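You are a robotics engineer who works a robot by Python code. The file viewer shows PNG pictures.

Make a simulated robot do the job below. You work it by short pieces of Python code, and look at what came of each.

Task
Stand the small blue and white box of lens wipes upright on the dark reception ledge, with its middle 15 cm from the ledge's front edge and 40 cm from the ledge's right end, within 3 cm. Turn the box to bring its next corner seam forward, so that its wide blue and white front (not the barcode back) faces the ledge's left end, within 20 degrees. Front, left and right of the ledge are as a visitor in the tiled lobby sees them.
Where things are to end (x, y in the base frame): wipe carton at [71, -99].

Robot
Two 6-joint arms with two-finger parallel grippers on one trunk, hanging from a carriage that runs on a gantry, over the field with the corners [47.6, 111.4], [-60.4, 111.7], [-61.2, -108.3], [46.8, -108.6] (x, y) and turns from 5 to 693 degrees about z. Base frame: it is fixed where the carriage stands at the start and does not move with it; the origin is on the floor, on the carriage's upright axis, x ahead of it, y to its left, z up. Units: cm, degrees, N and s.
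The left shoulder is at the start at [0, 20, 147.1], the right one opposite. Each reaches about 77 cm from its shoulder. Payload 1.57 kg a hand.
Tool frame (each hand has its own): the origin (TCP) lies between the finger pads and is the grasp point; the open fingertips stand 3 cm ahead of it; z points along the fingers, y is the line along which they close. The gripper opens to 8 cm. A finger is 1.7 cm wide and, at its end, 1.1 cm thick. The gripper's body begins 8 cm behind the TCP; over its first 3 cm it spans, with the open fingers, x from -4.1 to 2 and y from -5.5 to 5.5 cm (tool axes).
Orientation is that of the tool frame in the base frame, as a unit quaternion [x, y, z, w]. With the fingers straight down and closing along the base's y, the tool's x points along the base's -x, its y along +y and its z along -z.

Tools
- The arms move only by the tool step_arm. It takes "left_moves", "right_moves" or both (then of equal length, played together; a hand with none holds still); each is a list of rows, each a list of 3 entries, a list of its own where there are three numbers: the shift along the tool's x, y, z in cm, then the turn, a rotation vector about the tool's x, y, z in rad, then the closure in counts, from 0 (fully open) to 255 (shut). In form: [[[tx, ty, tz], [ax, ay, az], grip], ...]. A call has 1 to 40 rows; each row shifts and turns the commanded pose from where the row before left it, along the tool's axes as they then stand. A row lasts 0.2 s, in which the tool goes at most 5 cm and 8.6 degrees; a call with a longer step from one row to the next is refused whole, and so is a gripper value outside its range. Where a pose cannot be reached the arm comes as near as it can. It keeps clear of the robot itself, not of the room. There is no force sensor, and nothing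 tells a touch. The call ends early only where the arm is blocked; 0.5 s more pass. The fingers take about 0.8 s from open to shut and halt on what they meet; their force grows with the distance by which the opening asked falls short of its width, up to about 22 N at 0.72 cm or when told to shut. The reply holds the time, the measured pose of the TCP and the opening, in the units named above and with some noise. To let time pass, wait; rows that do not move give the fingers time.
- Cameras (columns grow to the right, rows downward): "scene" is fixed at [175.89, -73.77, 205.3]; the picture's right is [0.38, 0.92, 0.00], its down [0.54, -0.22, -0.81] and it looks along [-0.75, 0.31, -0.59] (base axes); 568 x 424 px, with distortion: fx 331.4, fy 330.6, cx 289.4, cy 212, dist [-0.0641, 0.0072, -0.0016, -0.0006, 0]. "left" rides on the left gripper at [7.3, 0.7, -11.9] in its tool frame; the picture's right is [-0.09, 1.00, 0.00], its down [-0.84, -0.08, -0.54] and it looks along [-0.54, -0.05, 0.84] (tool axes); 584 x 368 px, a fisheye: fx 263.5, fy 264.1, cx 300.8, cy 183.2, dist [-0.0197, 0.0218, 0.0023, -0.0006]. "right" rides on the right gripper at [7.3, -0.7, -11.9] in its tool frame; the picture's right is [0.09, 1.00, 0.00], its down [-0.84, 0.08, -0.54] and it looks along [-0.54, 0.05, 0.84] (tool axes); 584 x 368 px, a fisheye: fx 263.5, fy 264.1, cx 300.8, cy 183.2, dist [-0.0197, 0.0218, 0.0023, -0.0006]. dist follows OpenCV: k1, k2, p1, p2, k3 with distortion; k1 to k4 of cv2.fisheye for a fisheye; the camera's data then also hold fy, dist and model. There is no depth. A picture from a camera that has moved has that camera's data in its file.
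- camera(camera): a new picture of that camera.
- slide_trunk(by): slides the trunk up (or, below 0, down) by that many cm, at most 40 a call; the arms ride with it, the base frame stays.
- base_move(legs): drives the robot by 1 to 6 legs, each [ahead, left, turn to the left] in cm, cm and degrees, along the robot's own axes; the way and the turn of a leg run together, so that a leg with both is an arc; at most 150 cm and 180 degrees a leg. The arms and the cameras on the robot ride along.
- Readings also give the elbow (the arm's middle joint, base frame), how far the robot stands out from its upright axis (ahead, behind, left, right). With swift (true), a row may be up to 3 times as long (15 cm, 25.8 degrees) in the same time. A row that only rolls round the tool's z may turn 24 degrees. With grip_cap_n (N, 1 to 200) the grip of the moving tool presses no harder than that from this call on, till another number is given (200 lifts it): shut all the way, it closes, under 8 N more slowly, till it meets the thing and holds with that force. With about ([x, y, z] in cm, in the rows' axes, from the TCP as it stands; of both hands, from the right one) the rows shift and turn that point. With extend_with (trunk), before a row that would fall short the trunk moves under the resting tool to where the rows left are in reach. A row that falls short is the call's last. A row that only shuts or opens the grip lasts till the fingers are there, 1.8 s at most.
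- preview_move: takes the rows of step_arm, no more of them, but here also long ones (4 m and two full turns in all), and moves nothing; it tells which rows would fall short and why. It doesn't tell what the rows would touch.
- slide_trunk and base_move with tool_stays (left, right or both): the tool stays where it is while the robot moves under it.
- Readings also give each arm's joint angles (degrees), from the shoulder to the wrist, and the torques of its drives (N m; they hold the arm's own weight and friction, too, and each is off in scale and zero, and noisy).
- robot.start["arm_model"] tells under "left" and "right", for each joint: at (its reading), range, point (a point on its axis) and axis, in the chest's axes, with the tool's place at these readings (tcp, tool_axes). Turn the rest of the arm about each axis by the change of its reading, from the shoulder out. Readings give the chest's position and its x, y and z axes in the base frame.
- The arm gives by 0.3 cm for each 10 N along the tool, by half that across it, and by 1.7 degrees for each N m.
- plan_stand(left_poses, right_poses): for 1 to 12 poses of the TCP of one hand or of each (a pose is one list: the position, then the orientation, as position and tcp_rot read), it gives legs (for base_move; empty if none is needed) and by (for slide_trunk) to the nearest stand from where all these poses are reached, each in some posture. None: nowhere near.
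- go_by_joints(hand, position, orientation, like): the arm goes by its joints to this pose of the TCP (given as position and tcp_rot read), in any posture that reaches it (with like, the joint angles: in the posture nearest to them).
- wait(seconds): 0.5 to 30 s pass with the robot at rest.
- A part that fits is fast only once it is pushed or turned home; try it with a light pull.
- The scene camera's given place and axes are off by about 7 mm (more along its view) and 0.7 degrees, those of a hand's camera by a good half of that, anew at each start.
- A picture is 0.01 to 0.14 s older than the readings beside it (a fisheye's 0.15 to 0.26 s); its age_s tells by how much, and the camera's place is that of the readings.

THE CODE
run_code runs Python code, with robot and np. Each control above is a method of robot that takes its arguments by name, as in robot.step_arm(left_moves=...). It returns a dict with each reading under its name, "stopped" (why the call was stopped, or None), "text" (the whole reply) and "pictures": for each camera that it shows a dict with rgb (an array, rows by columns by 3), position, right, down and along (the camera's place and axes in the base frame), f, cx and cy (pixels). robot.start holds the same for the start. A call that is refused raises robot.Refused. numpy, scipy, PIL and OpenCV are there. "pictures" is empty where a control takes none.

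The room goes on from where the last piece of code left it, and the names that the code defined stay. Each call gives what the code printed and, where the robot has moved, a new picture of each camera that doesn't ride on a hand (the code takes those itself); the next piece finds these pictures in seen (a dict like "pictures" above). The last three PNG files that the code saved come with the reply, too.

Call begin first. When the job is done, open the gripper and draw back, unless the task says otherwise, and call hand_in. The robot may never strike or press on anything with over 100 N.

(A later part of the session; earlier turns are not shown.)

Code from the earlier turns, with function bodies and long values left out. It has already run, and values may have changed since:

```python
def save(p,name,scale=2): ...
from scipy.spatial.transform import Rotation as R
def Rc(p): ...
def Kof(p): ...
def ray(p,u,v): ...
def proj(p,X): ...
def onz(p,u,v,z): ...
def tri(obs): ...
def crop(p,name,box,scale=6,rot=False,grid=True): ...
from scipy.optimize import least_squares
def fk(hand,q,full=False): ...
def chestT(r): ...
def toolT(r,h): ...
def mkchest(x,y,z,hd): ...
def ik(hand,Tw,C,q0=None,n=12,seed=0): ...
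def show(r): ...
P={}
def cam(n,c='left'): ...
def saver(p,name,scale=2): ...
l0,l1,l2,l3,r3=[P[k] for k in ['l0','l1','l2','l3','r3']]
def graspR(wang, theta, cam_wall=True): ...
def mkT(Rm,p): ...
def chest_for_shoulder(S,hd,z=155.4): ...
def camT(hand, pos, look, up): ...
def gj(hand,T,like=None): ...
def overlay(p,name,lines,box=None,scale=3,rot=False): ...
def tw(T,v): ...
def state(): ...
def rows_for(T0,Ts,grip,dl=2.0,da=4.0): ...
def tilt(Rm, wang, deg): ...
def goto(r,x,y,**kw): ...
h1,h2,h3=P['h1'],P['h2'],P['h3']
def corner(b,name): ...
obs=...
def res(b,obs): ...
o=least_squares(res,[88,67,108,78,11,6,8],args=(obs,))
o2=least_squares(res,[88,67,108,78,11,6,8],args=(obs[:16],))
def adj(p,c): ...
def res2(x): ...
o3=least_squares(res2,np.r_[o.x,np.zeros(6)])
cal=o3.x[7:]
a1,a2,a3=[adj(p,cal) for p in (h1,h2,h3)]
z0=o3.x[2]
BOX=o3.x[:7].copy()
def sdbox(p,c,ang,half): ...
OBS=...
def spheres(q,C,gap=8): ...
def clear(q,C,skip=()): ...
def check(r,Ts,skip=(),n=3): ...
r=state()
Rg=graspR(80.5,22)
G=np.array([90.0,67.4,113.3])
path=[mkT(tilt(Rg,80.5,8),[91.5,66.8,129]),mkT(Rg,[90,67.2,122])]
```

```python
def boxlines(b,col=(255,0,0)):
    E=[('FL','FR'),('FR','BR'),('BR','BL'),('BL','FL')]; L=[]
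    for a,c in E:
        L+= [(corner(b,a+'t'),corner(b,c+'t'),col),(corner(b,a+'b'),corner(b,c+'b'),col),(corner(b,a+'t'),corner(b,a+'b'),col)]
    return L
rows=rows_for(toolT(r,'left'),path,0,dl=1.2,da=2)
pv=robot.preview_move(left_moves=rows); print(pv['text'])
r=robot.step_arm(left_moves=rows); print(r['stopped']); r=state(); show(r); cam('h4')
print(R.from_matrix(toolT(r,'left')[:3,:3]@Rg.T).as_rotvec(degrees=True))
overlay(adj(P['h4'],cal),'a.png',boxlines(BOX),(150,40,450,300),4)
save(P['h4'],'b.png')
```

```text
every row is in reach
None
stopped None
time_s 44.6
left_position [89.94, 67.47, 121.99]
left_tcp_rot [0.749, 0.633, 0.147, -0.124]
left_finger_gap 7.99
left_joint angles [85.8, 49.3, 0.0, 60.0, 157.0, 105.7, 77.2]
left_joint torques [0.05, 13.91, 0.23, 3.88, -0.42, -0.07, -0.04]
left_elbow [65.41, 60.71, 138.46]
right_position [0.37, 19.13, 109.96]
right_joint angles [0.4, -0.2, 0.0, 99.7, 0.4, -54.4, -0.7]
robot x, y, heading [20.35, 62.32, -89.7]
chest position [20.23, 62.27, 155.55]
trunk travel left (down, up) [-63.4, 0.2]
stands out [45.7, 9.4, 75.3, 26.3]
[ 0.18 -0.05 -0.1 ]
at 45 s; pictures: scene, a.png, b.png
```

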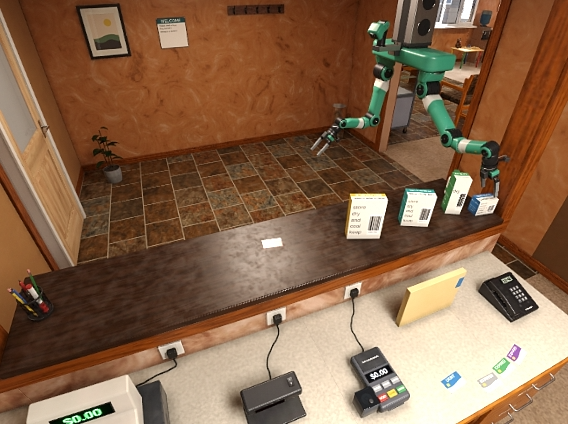

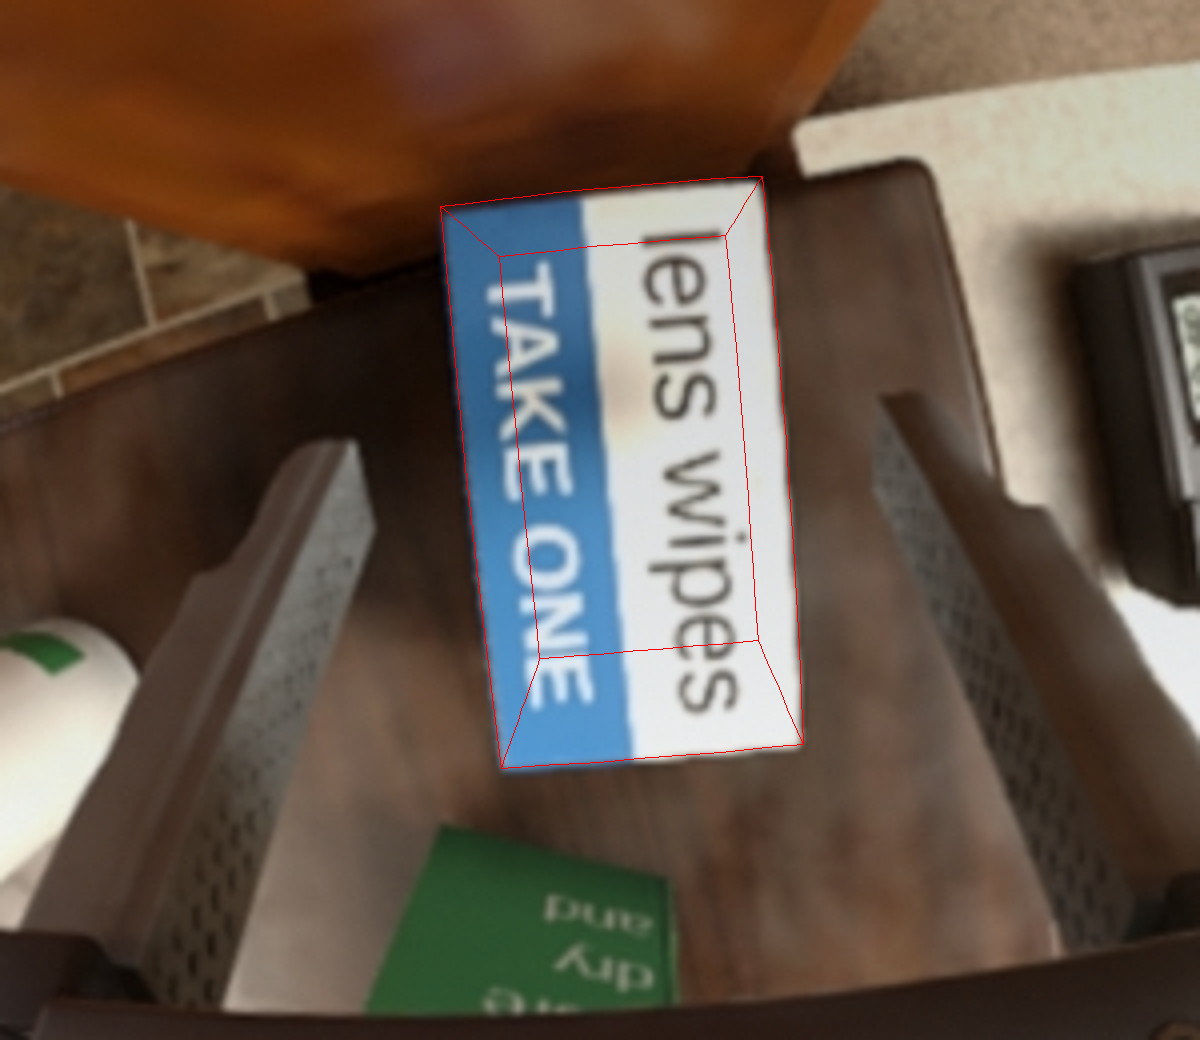

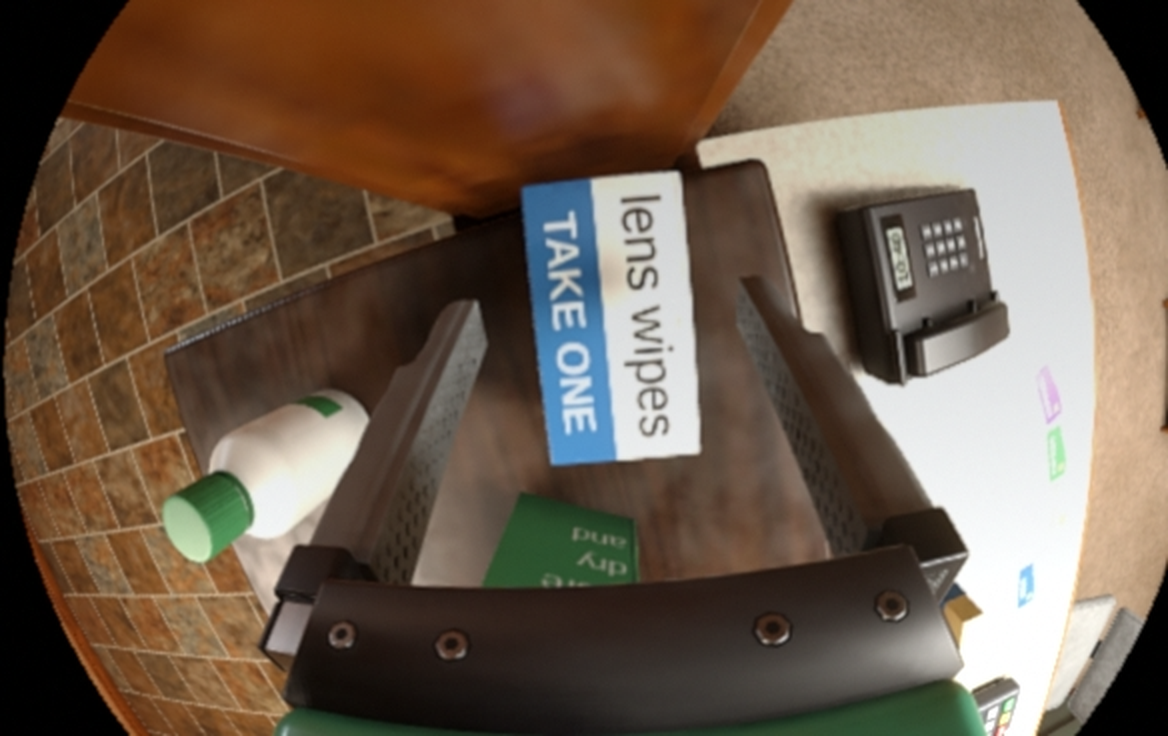

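```python
def mv(Ts,grip,dl=1.0,da=2,**kw):
    global r
    rows=rows_for(toolT(r,'left'),Ts,grip,dl=dl,da=da)
    o=robot.step_arm(left_moves=rows,**kw); 
    if o['stopped']: print('STOPPED',o['stopped'])
    r=state(); print('at',r['left_position'],r['left_finger_gap'],r['left_joint angles'],r['left_joint torques'],'chest',r['chest position'])
    return o
mv([mkT(Rg,[90,67.45,117])],0,dl=0.8); cam('h5'); save(P['h5'],'a.png')
if np.linalg.norm(np.array(r['left_position'])-[90,67.45,117])<0.5:
    mv([mkT(Rg,[90,67.5,113.4])],0,dl=0.6); cam('h6'); overlay(adj(P['h6'],cal),'b.png',boxlines(BOX),scale=2)
    crop(cam('s1','scene'),'c.png',(420,120,530,230),9)
```

```text
STOPPED stopped in row 7 (left hand): the arm was blocked; the commanded pose is now the measured one
at [90.38, 67.28, 118.9] 7.67 [85.5, 46.8, 0.0, 57.3, 157.2, 99.0, 80.7] [-0.22, 12.33, 0.24, 2.66, -0.1, 0.29, -0.11] chest [20.25, 62.27, 155.54]
at 47 s; pictures: scene, a.png
```

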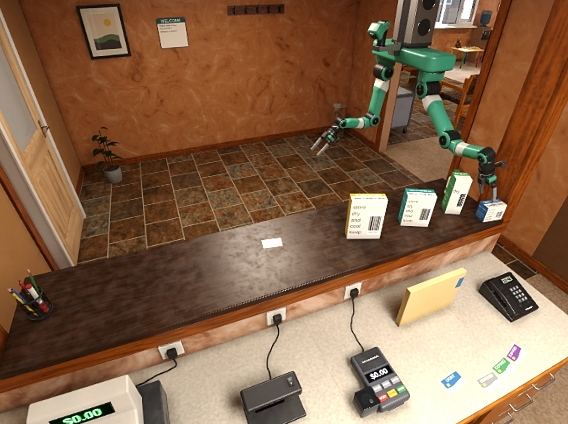

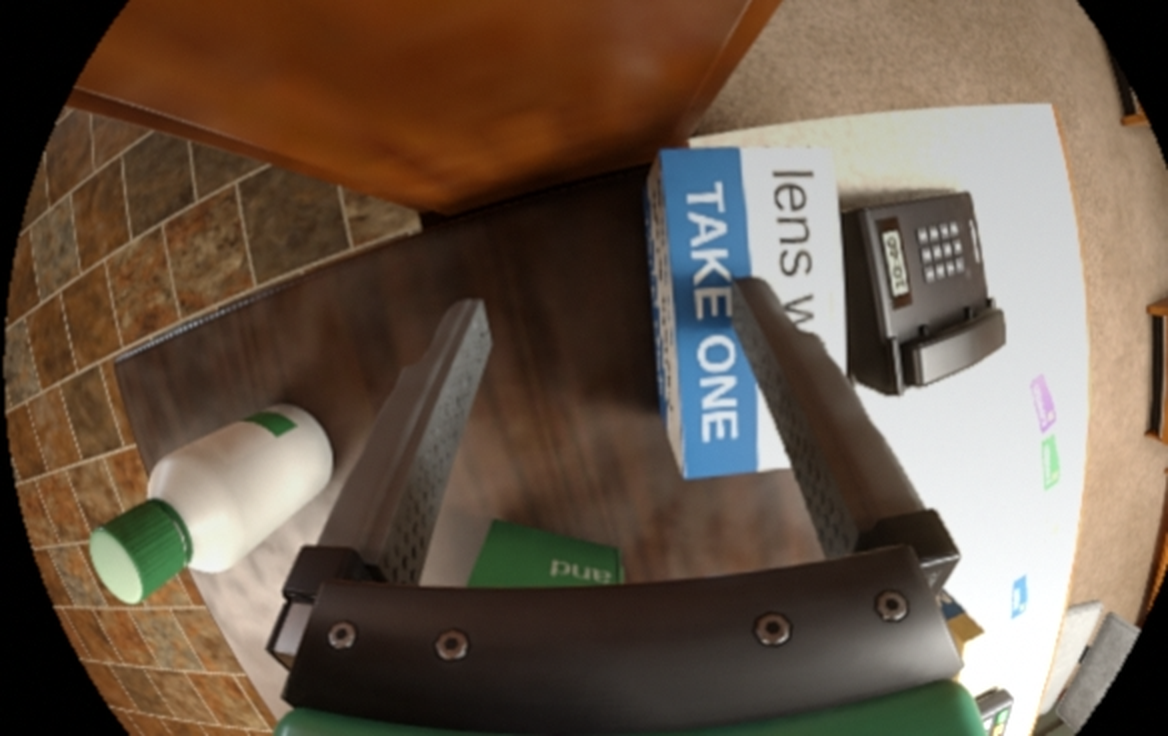

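```python
Tn=toolT(r,'left'); print(R.from_matrix(Tn[:3,:3]@Rg.T).as_rotvec(degrees=True))
mv([mkT(Tn[:3,:3],Tn[:3,3]+[0,0,1.5]),mkT(Rg,[90.4,67.3,123])],0,dl=0.6)
cam('h6'); robot.wait(seconds=2); cam('h7')
overlay(adj(P['h6'],cal),'a.png',boxlines(BOX),scale=2)
crop(P['h7'],'b.png',(290,50,450,250),6)
crop(cam('s1','scene'),'c.png',(420,130,530,240),9)
```

```text
[ 0.56 -2.23  0.32]
at [90.33, 67.24, 122.98] 7.95 [85.7, 50.9, 0.0, 58.8, 157.3, 106.4, 76.9] [-0.03, 14.04, 0.24, 3.84, -0.38, -0.09, -0.05] chest [20.23, 62.27, 155.55]
at 52 s; pictures: scene, a.png, b.png, c.png
```

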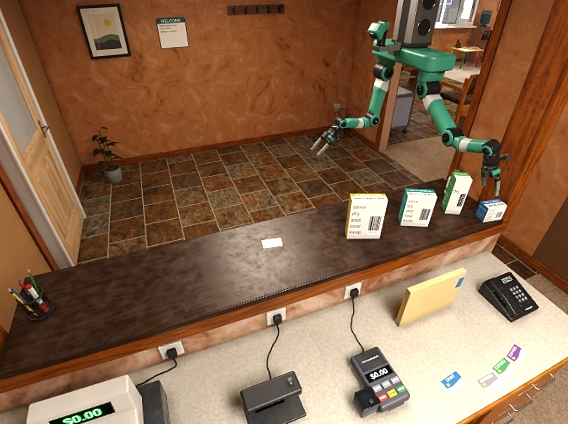

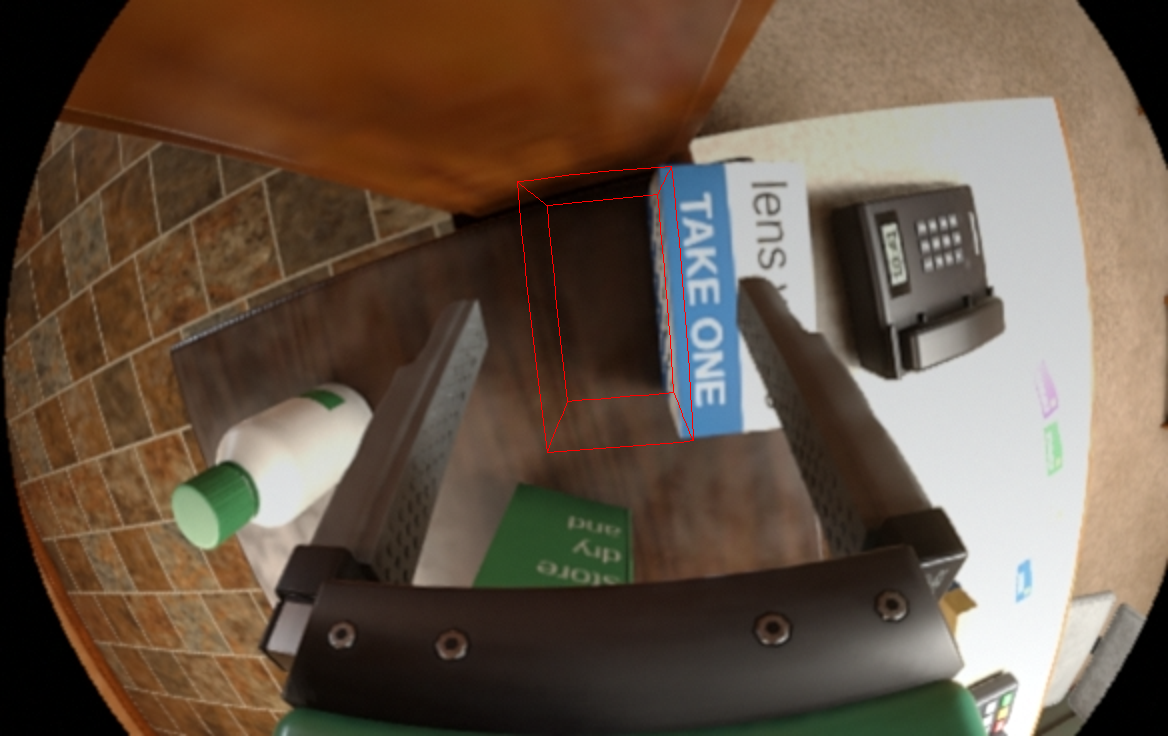

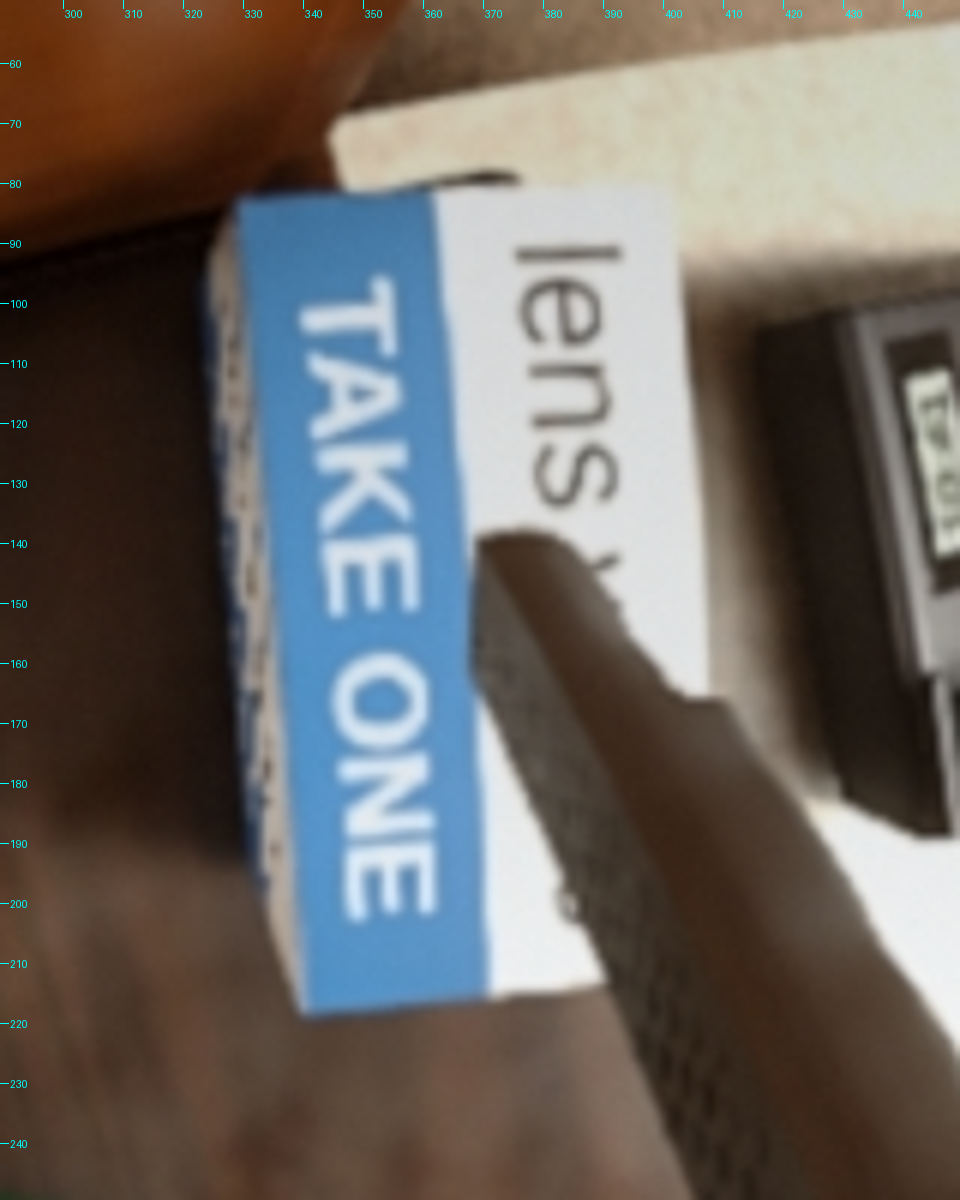

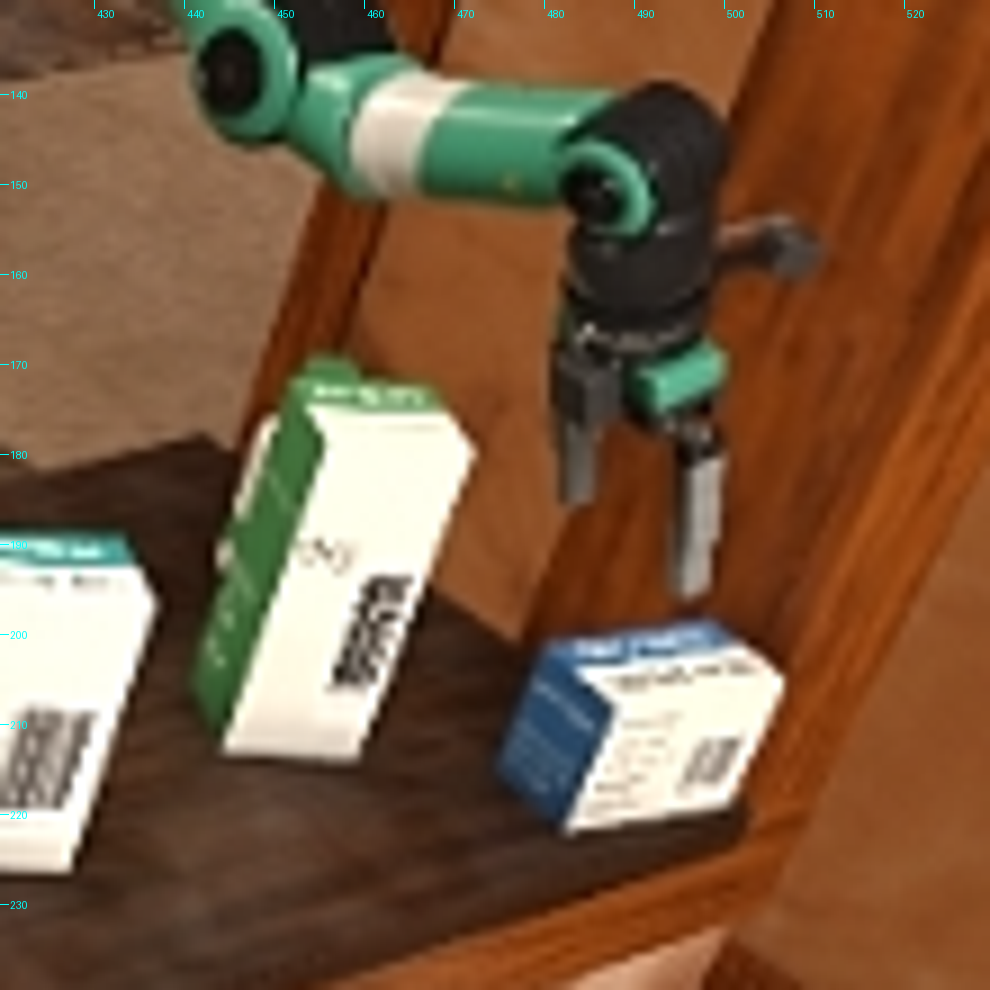

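```python
def fitbox(obs,b0):
    def f(x):
        b=b0.copy(); b[0],b[1],b[3]=x; return res(b,obs)
    o=least_squares(f,[b0[0],b0[1],b0[3]]); b=b0.copy(); b[0],b[1],b[3]=o.x; print('fit',b,np.std(o.fun)); return b
a7=adj(P['h7'],cal)
B2=fitbox([(a7,'FLt',329,82.5),(a7,'FRt',339.8,218.8),(a7,'BLt',401.5,80.8)],BOX)
OBS['wipes']=([B2[0],B2[1],111.7],B2[3]-90,[3.03,5.5,4.25])
r=goto(r,20.23+B2[0]-90.1+0.3,62.27-0.5); r=state(); show(r)
Rg=graspR(B2[3],22); w=np.array([np.cos(np.radians(B2[3])),np.sin(np.radians(B2[3])),0])
G=np.array([B2[0],B2[1],113.2])-0.6*w
check(r,[mkT(Rg,G+[0,0,7.5]),mkT(Rg,G)])
```

```text
fit [ 95.5   67.02 107.52  80.32  11.     6.04   8.43] 0.7748635080330946
stopped None
time_s 53.8
left_position [96.03, 66.77, 122.88]
left_tcp_rot [0.752, 0.632, 0.144, -0.124]
left_finger_gap 7.95
left_joint angles [85.7, 50.9, 0.0, 58.8, 157.3, 106.4, 76.9]
left_joint torques [0.01, 14.12, 0.16, 3.83, -0.38, -0.07, -0.04]
left_elbow [71.38, 60.17, 138.94]
right_position [6.12, 18.68, 109.9]
right_joint angles [0.4, -0.2, 0.0, 99.7, 0.4, -54.4, -0.7]
robot x, y, heading [26.1, 62.18, -89.6]
chest position [26.13, 61.75, 155.56]
trunk travel left (down, up) [-63.4, 0.2]
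stands out [45.7, 9.4, 75.6, 26.3]
[ 95.82  66.66 122.15] [ 85.  50.   0.  60. 157. 106.  77.] 0.0 {'post': (3.0, 'cam'), 'green': (5.7, 'elbow'), 'wipes': (3.8, 'finger')}
[ 95.61  66.54 121.43] [ 85.  49.   0.  60. 157. 105.  78.] 0.0 {'post': (3.1, 'cam'), 'green': (5.2, 'elbow'), 'wipes': (3.2, 'finger')}
[ 95.4   66.43 120.7 ] [ 85.  48.   0.  60. 157. 104.  78.] 0.0 {'post': (3.2, 'cam'), 'green': (4.8, 'elbow'), 'wipes': (2.6, 'finger')}
[ 95.4   66.43 118.2 ] [ 85.  47.   0.  56. 158. 100.  81.] 0.0 {'post': (3.2, 'cam'), 'green': (3.9, 'elbow'), 'wipes': (1.0, 'finger')}
[ 95.4   66.43 115.7 ] [ 85.  47.   0.  50. 158.  94.  83.] 0.0 {'post': (3.2, 'cam'), 'green': (3.2, 'elbow'), 'ledge': (5.6, 'finger'), 'wipes': (1.0, 'finger')}
[ 95.4   66.43 113.2 ] [ 85.  47.   0.  42. 158.  88.  85.] 0.0 {'post': (3.2, 'cam'), 'green': (2.7, 'elbow'), 'ledge': (3.1, 'finger'), 'wipes': (1.0, 'finger')}
at 54 s; pictures: scene
```

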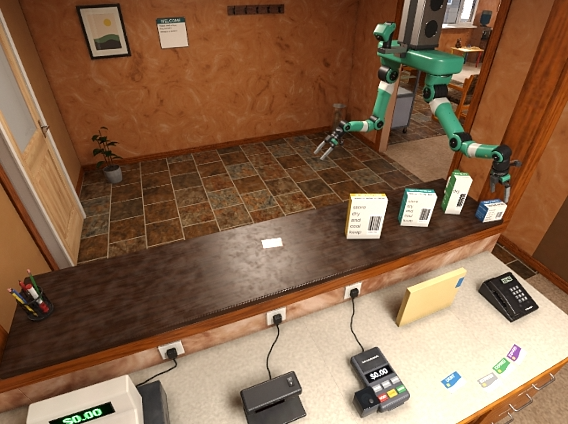

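```python
G=np.array([B2[0],B2[1],113.7])-0.1*w
mv([mkT(Rg,G+[0,0,6.5])],0,dl=0.7); cam('h8')
overlay(adj(P['h8'],cal),'a.png',boxlines(B2),(150,40,450,300),4)
```

```text
at [95.52, 66.94, 120.3] 7.95 [85.8, 48.1, 0.0, 58.2, 157.6, 103.2, 78.2] [-0.02, 13.94, 0.16, 3.83, -0.4, -0.06, -0.04] chest [26.14, 61.75, 155.56]
at 56 s; pictures: scene, a.png
```

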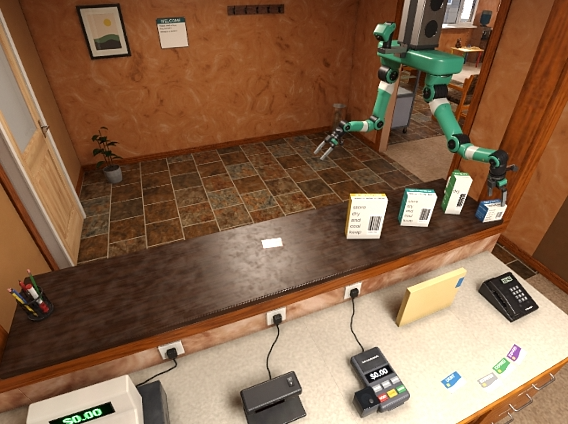

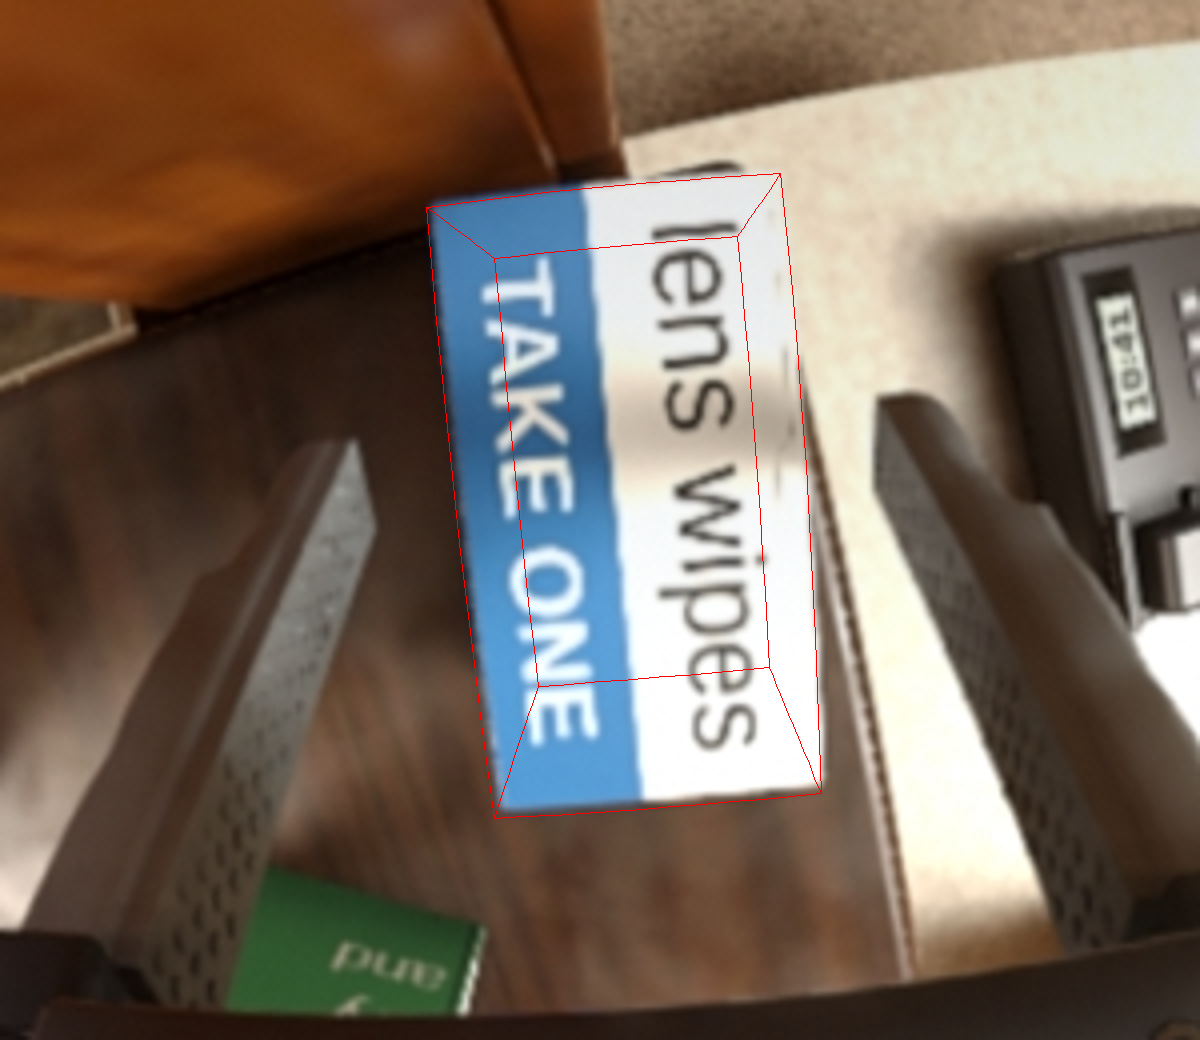

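```python
def blue_ok(p,b):
    # blue band of the top must be where expected, white band too
    pa=adj(p,cal); ok=[]
    for fn,fw,want in [(0.07,0.3,'b'),(0.07,0.7,'b'),(0.36,0.05,'b'),(0.55,0.05,'w'),(0.9,0.04,'w')]:
        X=corner(b,'FRt')+fn*(corner(b,'BRt')-corner(b,'FRt'))+fw*(corner(b,'FLt')-corner(b,'FRt'))
        u,v=proj(pa,X)[0]; c=p['rgb'][int(round(v)),int(round(u))].astype(int)
        ok.append(bool((c[2]-c[0]>35) if want=='b' else (c.min()>130 and abs(c[2]-c[0])<45)))
    return ok
print(blue_ok(cam('h9'),B2))
for dz in (5.0,3.5):
    if not all(blue_ok(P['h9'],B2)): print('halt'); break
    o=mv([mkT(Rg,G+[0,0,dz])],0,dl=0.5); print(blue_ok(cam('h9'),B2))
    if o['stopped']: break
overlay(adj(P['h9'],cal),'a.png',boxlines(B2),scale=2)
```

```text
[True, True, True, True, True]
at [95.6, 66.97, 118.58] 7.95 [85.7, 47.2, 0.0, 55.9, 157.5, 99.9, 80.1] [0.01, 13.59, 0.15, 3.92, -0.41, -0.05, -0.04] chest [26.14, 61.75, 155.56]
[True, True, True, True, True]
at [95.3, 66.89, 117.21] 7.95 [85.8, 46.7, 0.0, 53.7, 158.1, 97.5, 81.0] [-0.01, 13.41, 0.19, 3.94, -0.4, -0.04, -0.04] chest [26.14, 61.75, 155.56]
[True, True, True, True, True]
at 59 s; pictures: scene, a.png
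```

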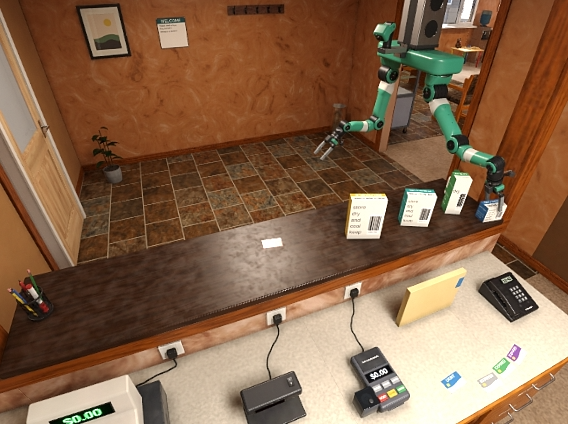

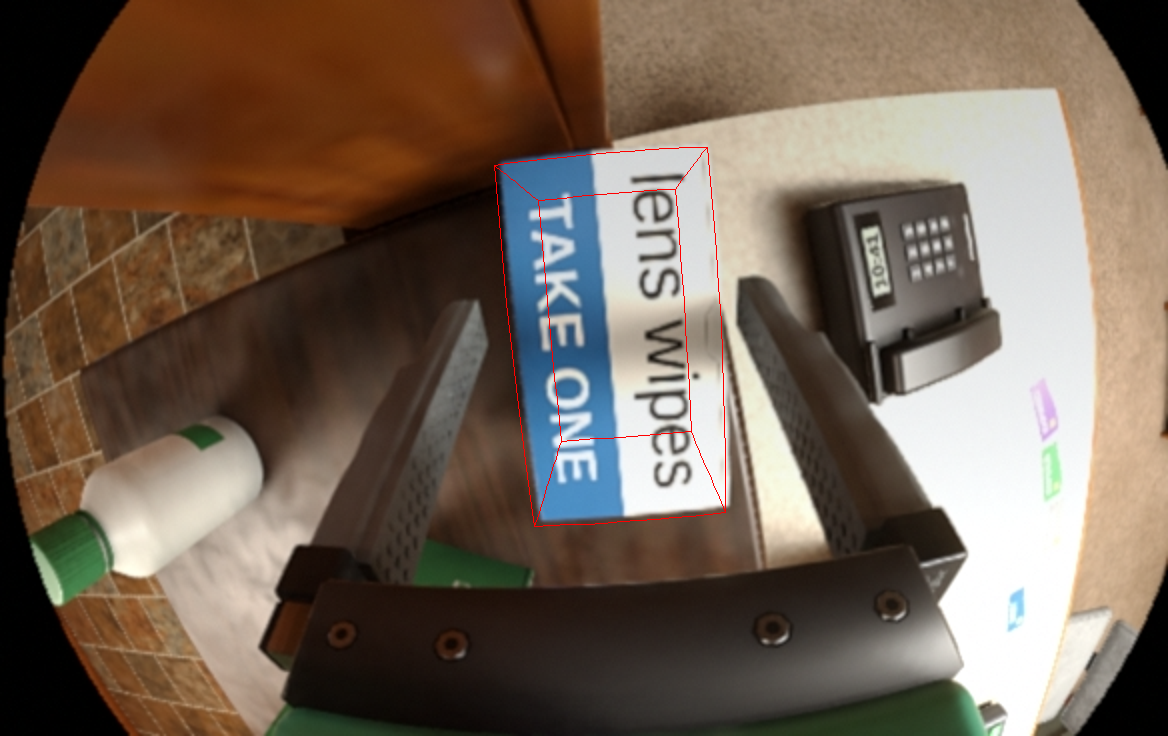

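```python
o=mv([mkT(Rg,G+[0.05,0,0])],0,dl=0.6); ok=blue_ok(cam('h10'),B2); print(ok)
crop(cam('s2','scene'),'c.png',(420,130,530,240),9)
if not o['stopped'] and sum(ok)>=4:
    o=robot.step_arm(left_moves=[[[0,0,0],[0,0,0],255]],grip_cap_n=14); r=state(); show(r)
    cam('h11'); overlay(adj(P['h11'],cal),'a.png',boxlines(B2),scale=2)
```

```text
at [95.61, 66.97, 113.64] 7.95 [85.8, 48.4, 0.0, 41.6, 158.2, 88.0, 84.3] [-0.44, 13.77, 0.12, 4.04, -0.49, -0.07, -0.01] chest [26.14, 61.75, 155.56]
[True, True, True, True, True]
stopped None
time_s 62.7
left_position [95.63, 66.96, 113.68]
left_tcp_rot [0.751, 0.632, 0.143, -0.125]
left_finger_gap 5.93
left_joint angles [85.8, 48.5, 0.0, 41.6, 158.2, 88.1, 84.2]
left_joint torques [0.0, 13.91, 0.2, 3.76, -0.36, -0.06, -0.05]
left_elbow [70.83, 60.0, 138.15]
right_position [6.12, 18.67, 109.9]
right_joint angles [0.4, -0.2, 0.0, 99.7, 0.4, -54.4, -0.7]
robot x, y, heading [26.11, 62.18, -89.6]
chest position [26.14, 61.75, 155.56]
trunk travel left (down, up) [-63.4, 0.2]
stands out [45.7, 9.4, 74.1, 26.3]
at 63 s; pictures: scene, c.png, a.png
```

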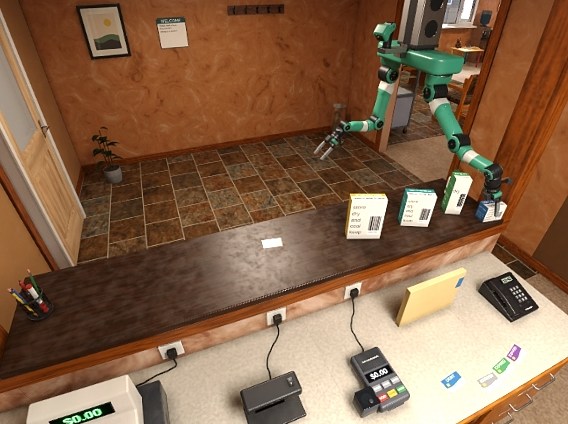

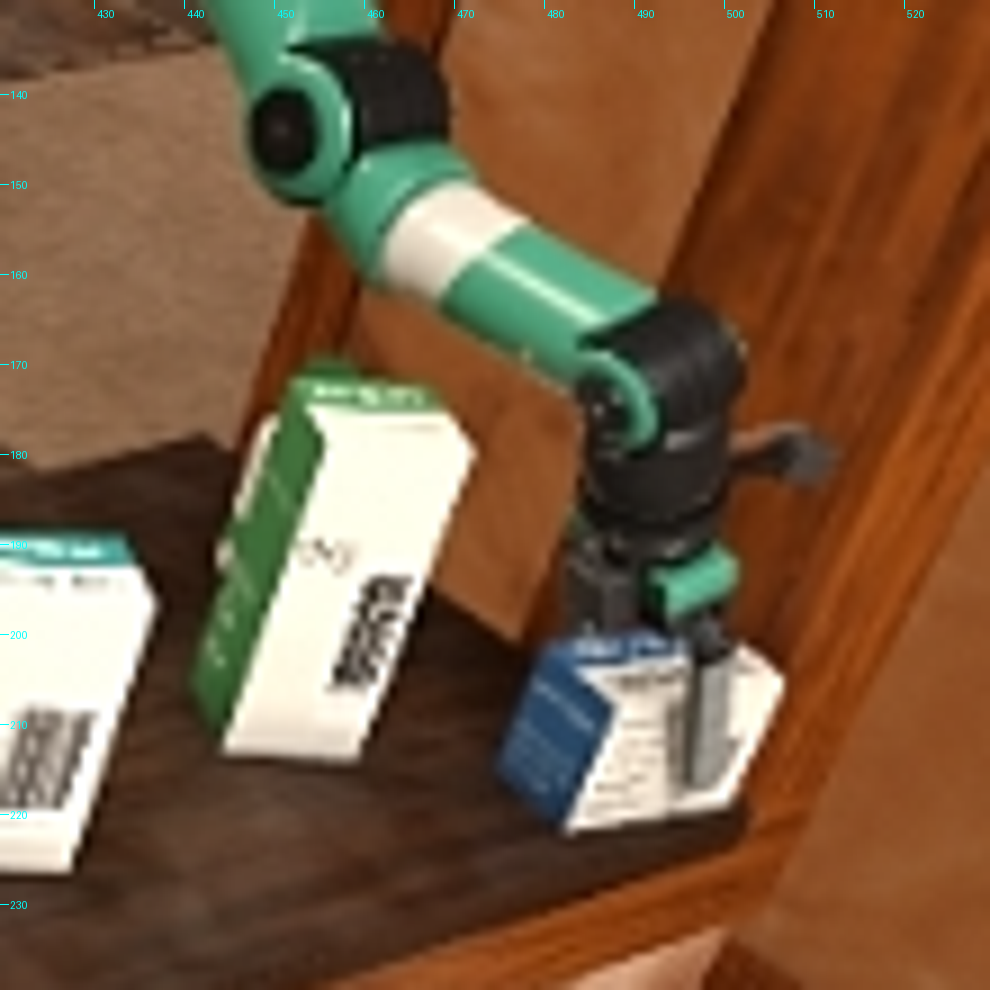

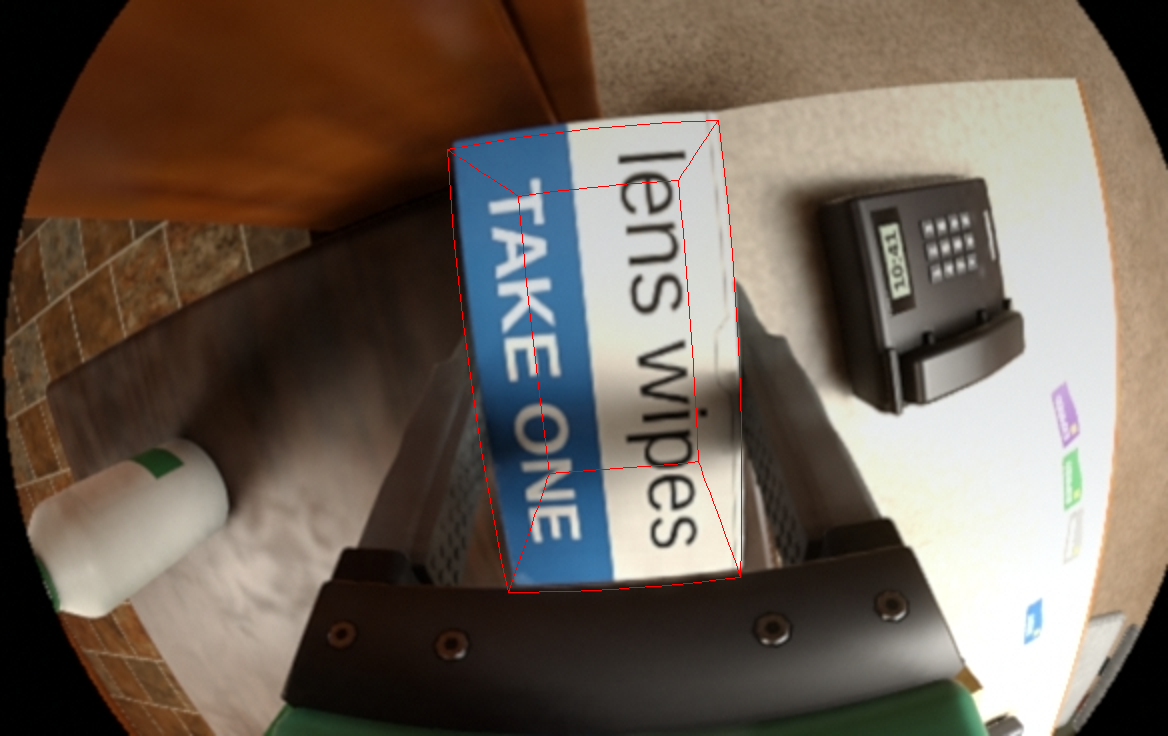

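```python
Tgr=toolT(r,'left'); B3=B2.copy(); B3[:2]+=0.2*w[:2]+[0.05,0]
Tbox=mkT(R.from_euler('z',B3[3]-90,degrees=True).as_matrix(),[B3[0],B3[1],B3[2]+B3[6]/2])  # box x = back normal
Ttb=np.linalg.inv(Tgr)@Tbox; print(Ttb)
up=[mkT(Rg,[95.6,66.7,116]),mkT(Rg,[95.6,66.2,123])]
up2=[mkT(tilt(Rg,80.3,8),[98,66.2,130]),mkT(tilt(Rg,80.3,17),[100,66.2,137])]
check(r,up+up2,skip=('wipes',),n=2)
mv(up,255,dl=1.0); cam('h12'); save(P['h12'],'a.png')
```

```text
[[ 0.    0.93  0.37 -0.5 ]
 [ 1.   -0.   -0.01 -0.07]
 [-0.01  0.37 -0.93  1.89]
 [ 0.    0.    0.    1.  ]]
[ 95.61  66.83 114.84] [ 86.  48.   0.  46. 158.  91.  83.] 0.0 {'post': (2.8, 'cam'), 'green': (3.2, 'elbow'), 'ledge': (4.7, 'finger')}
[ 95.6  66.7 116. ] [ 85.  47.   0.  50. 158.  94.  82.] 0.0 {'post': (2.9, 'cam'), 'green': (3.4, 'elbow'), 'ledge': (5.9, 'finger')}
[ 95.6   66.45 119.5 ] [ 85.  48.   0.  57. 158. 102.  80.] 0.0 {'post': (3.2, 'cam'), 'green': (4.4, 'elbow')}
[ 95.6  66.2 123. ] [ 85.  49.   0.  62. 157. 108.  77.] 0.0 {'post': (3.4, 'cam'), 'green': (5.9, 'elbow')}
[ 96.8  66.2 126.5] [ 85.  51.   0.  67. 157. 110.  76.] 0.0 {'post': (3.2, 'cam')}
[ 98.   66.2 130. ] [ 85.  54.   0.  70. 157. 112.  75.] 0.0 {'post': (3.1, 'cam')}
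[ 99.   66.2 133.5] [ 86.  56.   0.  74. 157. 113.  75.] 0.0 {'post': (2.9, 'cam')}
[100.   66.2 137. ] [ 86.  59.   0.  76. 158. 114.  74.] 0.0 {'post': (2.7, 'cam')}
at [95.54, 66.11, 122.92] 5.93 [84.7, 49.0, 0.0, 62.9, 156.6, 108.0, 77.1] [-0.03, 14.01, 0.2, 3.92, -0.47, -0.09, -0.04] chest [26.13, 61.75, 155.56]
at 66 s; pictures: scene, a.png
```

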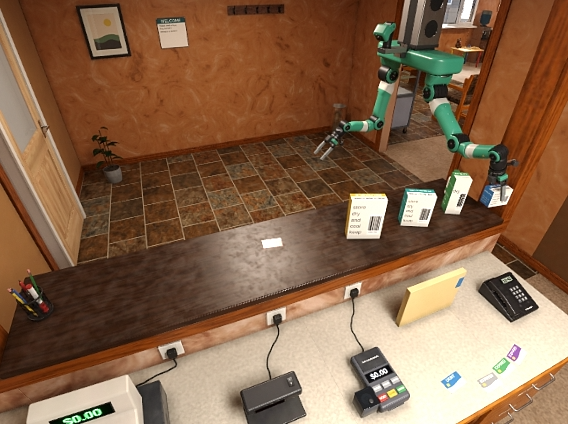

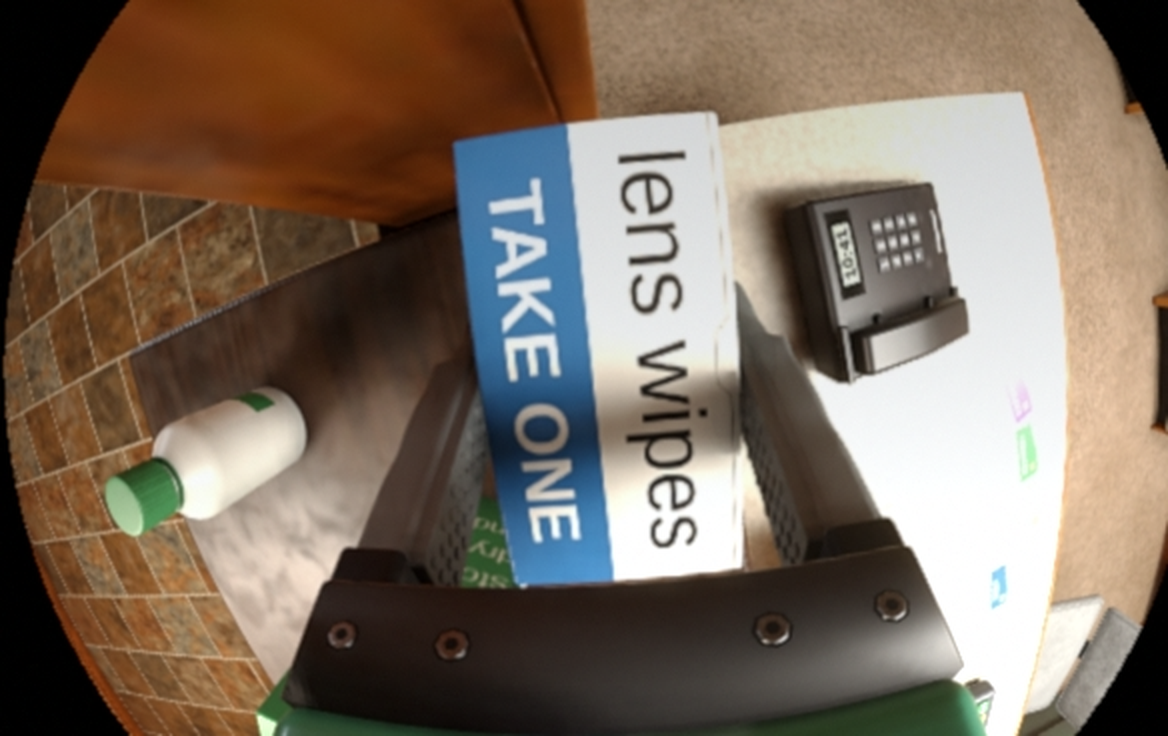

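```python
o=mv(up2,255,dl=1.2)
def boxcorners(T):
    Tb=T@Ttb; return np.array([tw(Tb,[a*3.03,b*5.5,c*4.22]) for a in(-1,1) for b in(-1,1) for c in(-1,1)])
bc=boxcorners(toolT(r,'left')); print(bc.min(0),bc.max(0))
if not o['stopped'] and bc[:,2].min()>129:
    r=goto(r,26.1-12,61.75-2); print(r['stopped'],r['left_position'])
    r=goto(r,-32,57); show(r)
    cam('h13'); save(P['h13'],'a.png')
```

```text
at [99.88, 66.17, 137.19] 5.93 [85.9, 58.9, 0.0, 76.2, 157.6, 114.3, 74.3] [0.01, 14.78, 0.2, 3.67, -0.31, -0.47, -0.04] chest [26.13, 61.75, 155.56]
[ 95.41  60.24 130.35] [105.42  72.43 140.27]
None [87.87, 64.56, 137.12]
stopped None
time_s 73.6
left_position [42.13, 61.49, 136.98]
left_tcp_rot [0.723, 0.648, 0.238, -0.013]
left_finger_gap 5.93
left_joint angles [85.9, 58.9, 0.0, 76.3, 157.6, 114.3, 74.3]
left_joint torques [0.04, 15.14, 0.2, 3.93, -0.39, -0.53, -0.06]
left_elbow [15.82, 55.42, 142.78]
right_position [-51.68, 14.03, 109.87]
right_joint angles [0.4, -0.2, 0.0, 99.7, 0.5, -54.4, -0.8]
robot x, y, heading [-31.45, 57.02, -89.5]
chest position [-31.64, 57.19, 155.48]
trunk travel left (down, up) [-63.4, 0.2]
stands out [45.7, 9.4, 78.7, 26.4]
at 74 s; pictures: scene, a.png
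```

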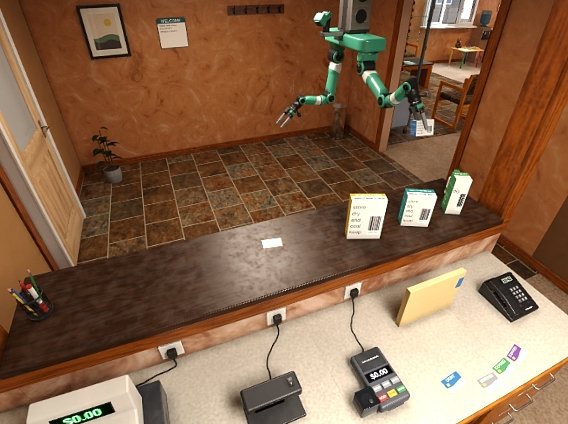

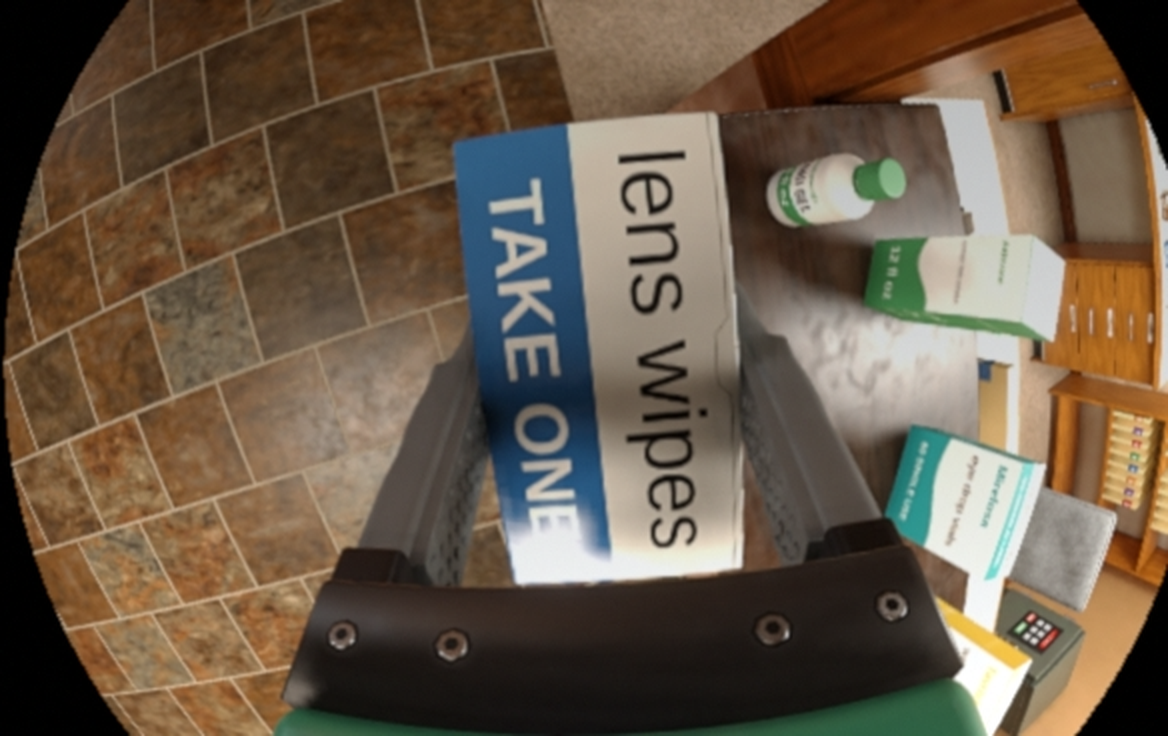

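```python
r=state(); C=chestT(r); S=tw(C,[0,19.96,0]); T0=toolT(r,'left'); Ts=[]
u=np.linspace(0,1,33)[1:]; u=0.5*u+0.5*(3*u**2-2*u**3)
for a in -80.3*u:
    Rz=R.from_euler('z',a,degrees=True).as_matrix(); Ts.append(mkT(Rz@T0[:3,:3],S+Rz@(T0[:3,3]-S)))
o=mv(Ts,255,dl=4,da=6)
r=goto(r,15,-45); show(r); r=state(); cam('h14'); save(P['h14'],'a.png'); cam('r4','right'); save(P['r4'],'b.png')
```

```text
at [1.54, 5.06, 137.13] 5.93 [5.5, 58.7, 0.0, 77.1, 157.4, 115.0, 74.2] [0.0, 14.37, 0.2, 3.83, -0.33, -0.48, -0.03] chest [-31.61, 57.2, 155.48]
stopped None
time_s 87.3
left_position [45.94, -99.58, 137.08]
left_tcp_rot [0.971, 0.018, 0.188, 0.146]
left_finger_gap 5.93
left_joint angles [5.5, 58.7, 0.0, 77.1, 157.4, 115.0, 74.2]
left_joint torques [-0.02, 14.6, 0.25, 3.95, -0.34, -0.47, -0.07]
left_elbow [36.07, -74.54, 142.55]
right_position [-6.72, -89.23, 109.81]
right_joint angles [0.4, -0.1, 0.0, 99.7, 0.4, -54.4, -0.7]
robot x, y, heading [14.03, -46.19, -90.8]
chest position [14.25, -46.63, 155.48]
trunk travel left (down, up) [-63.4, 0.2]
stands out [57.1, 9.4, 36.8, 26.3]
at 88 s; pictures: scene, a.png, b.png
```

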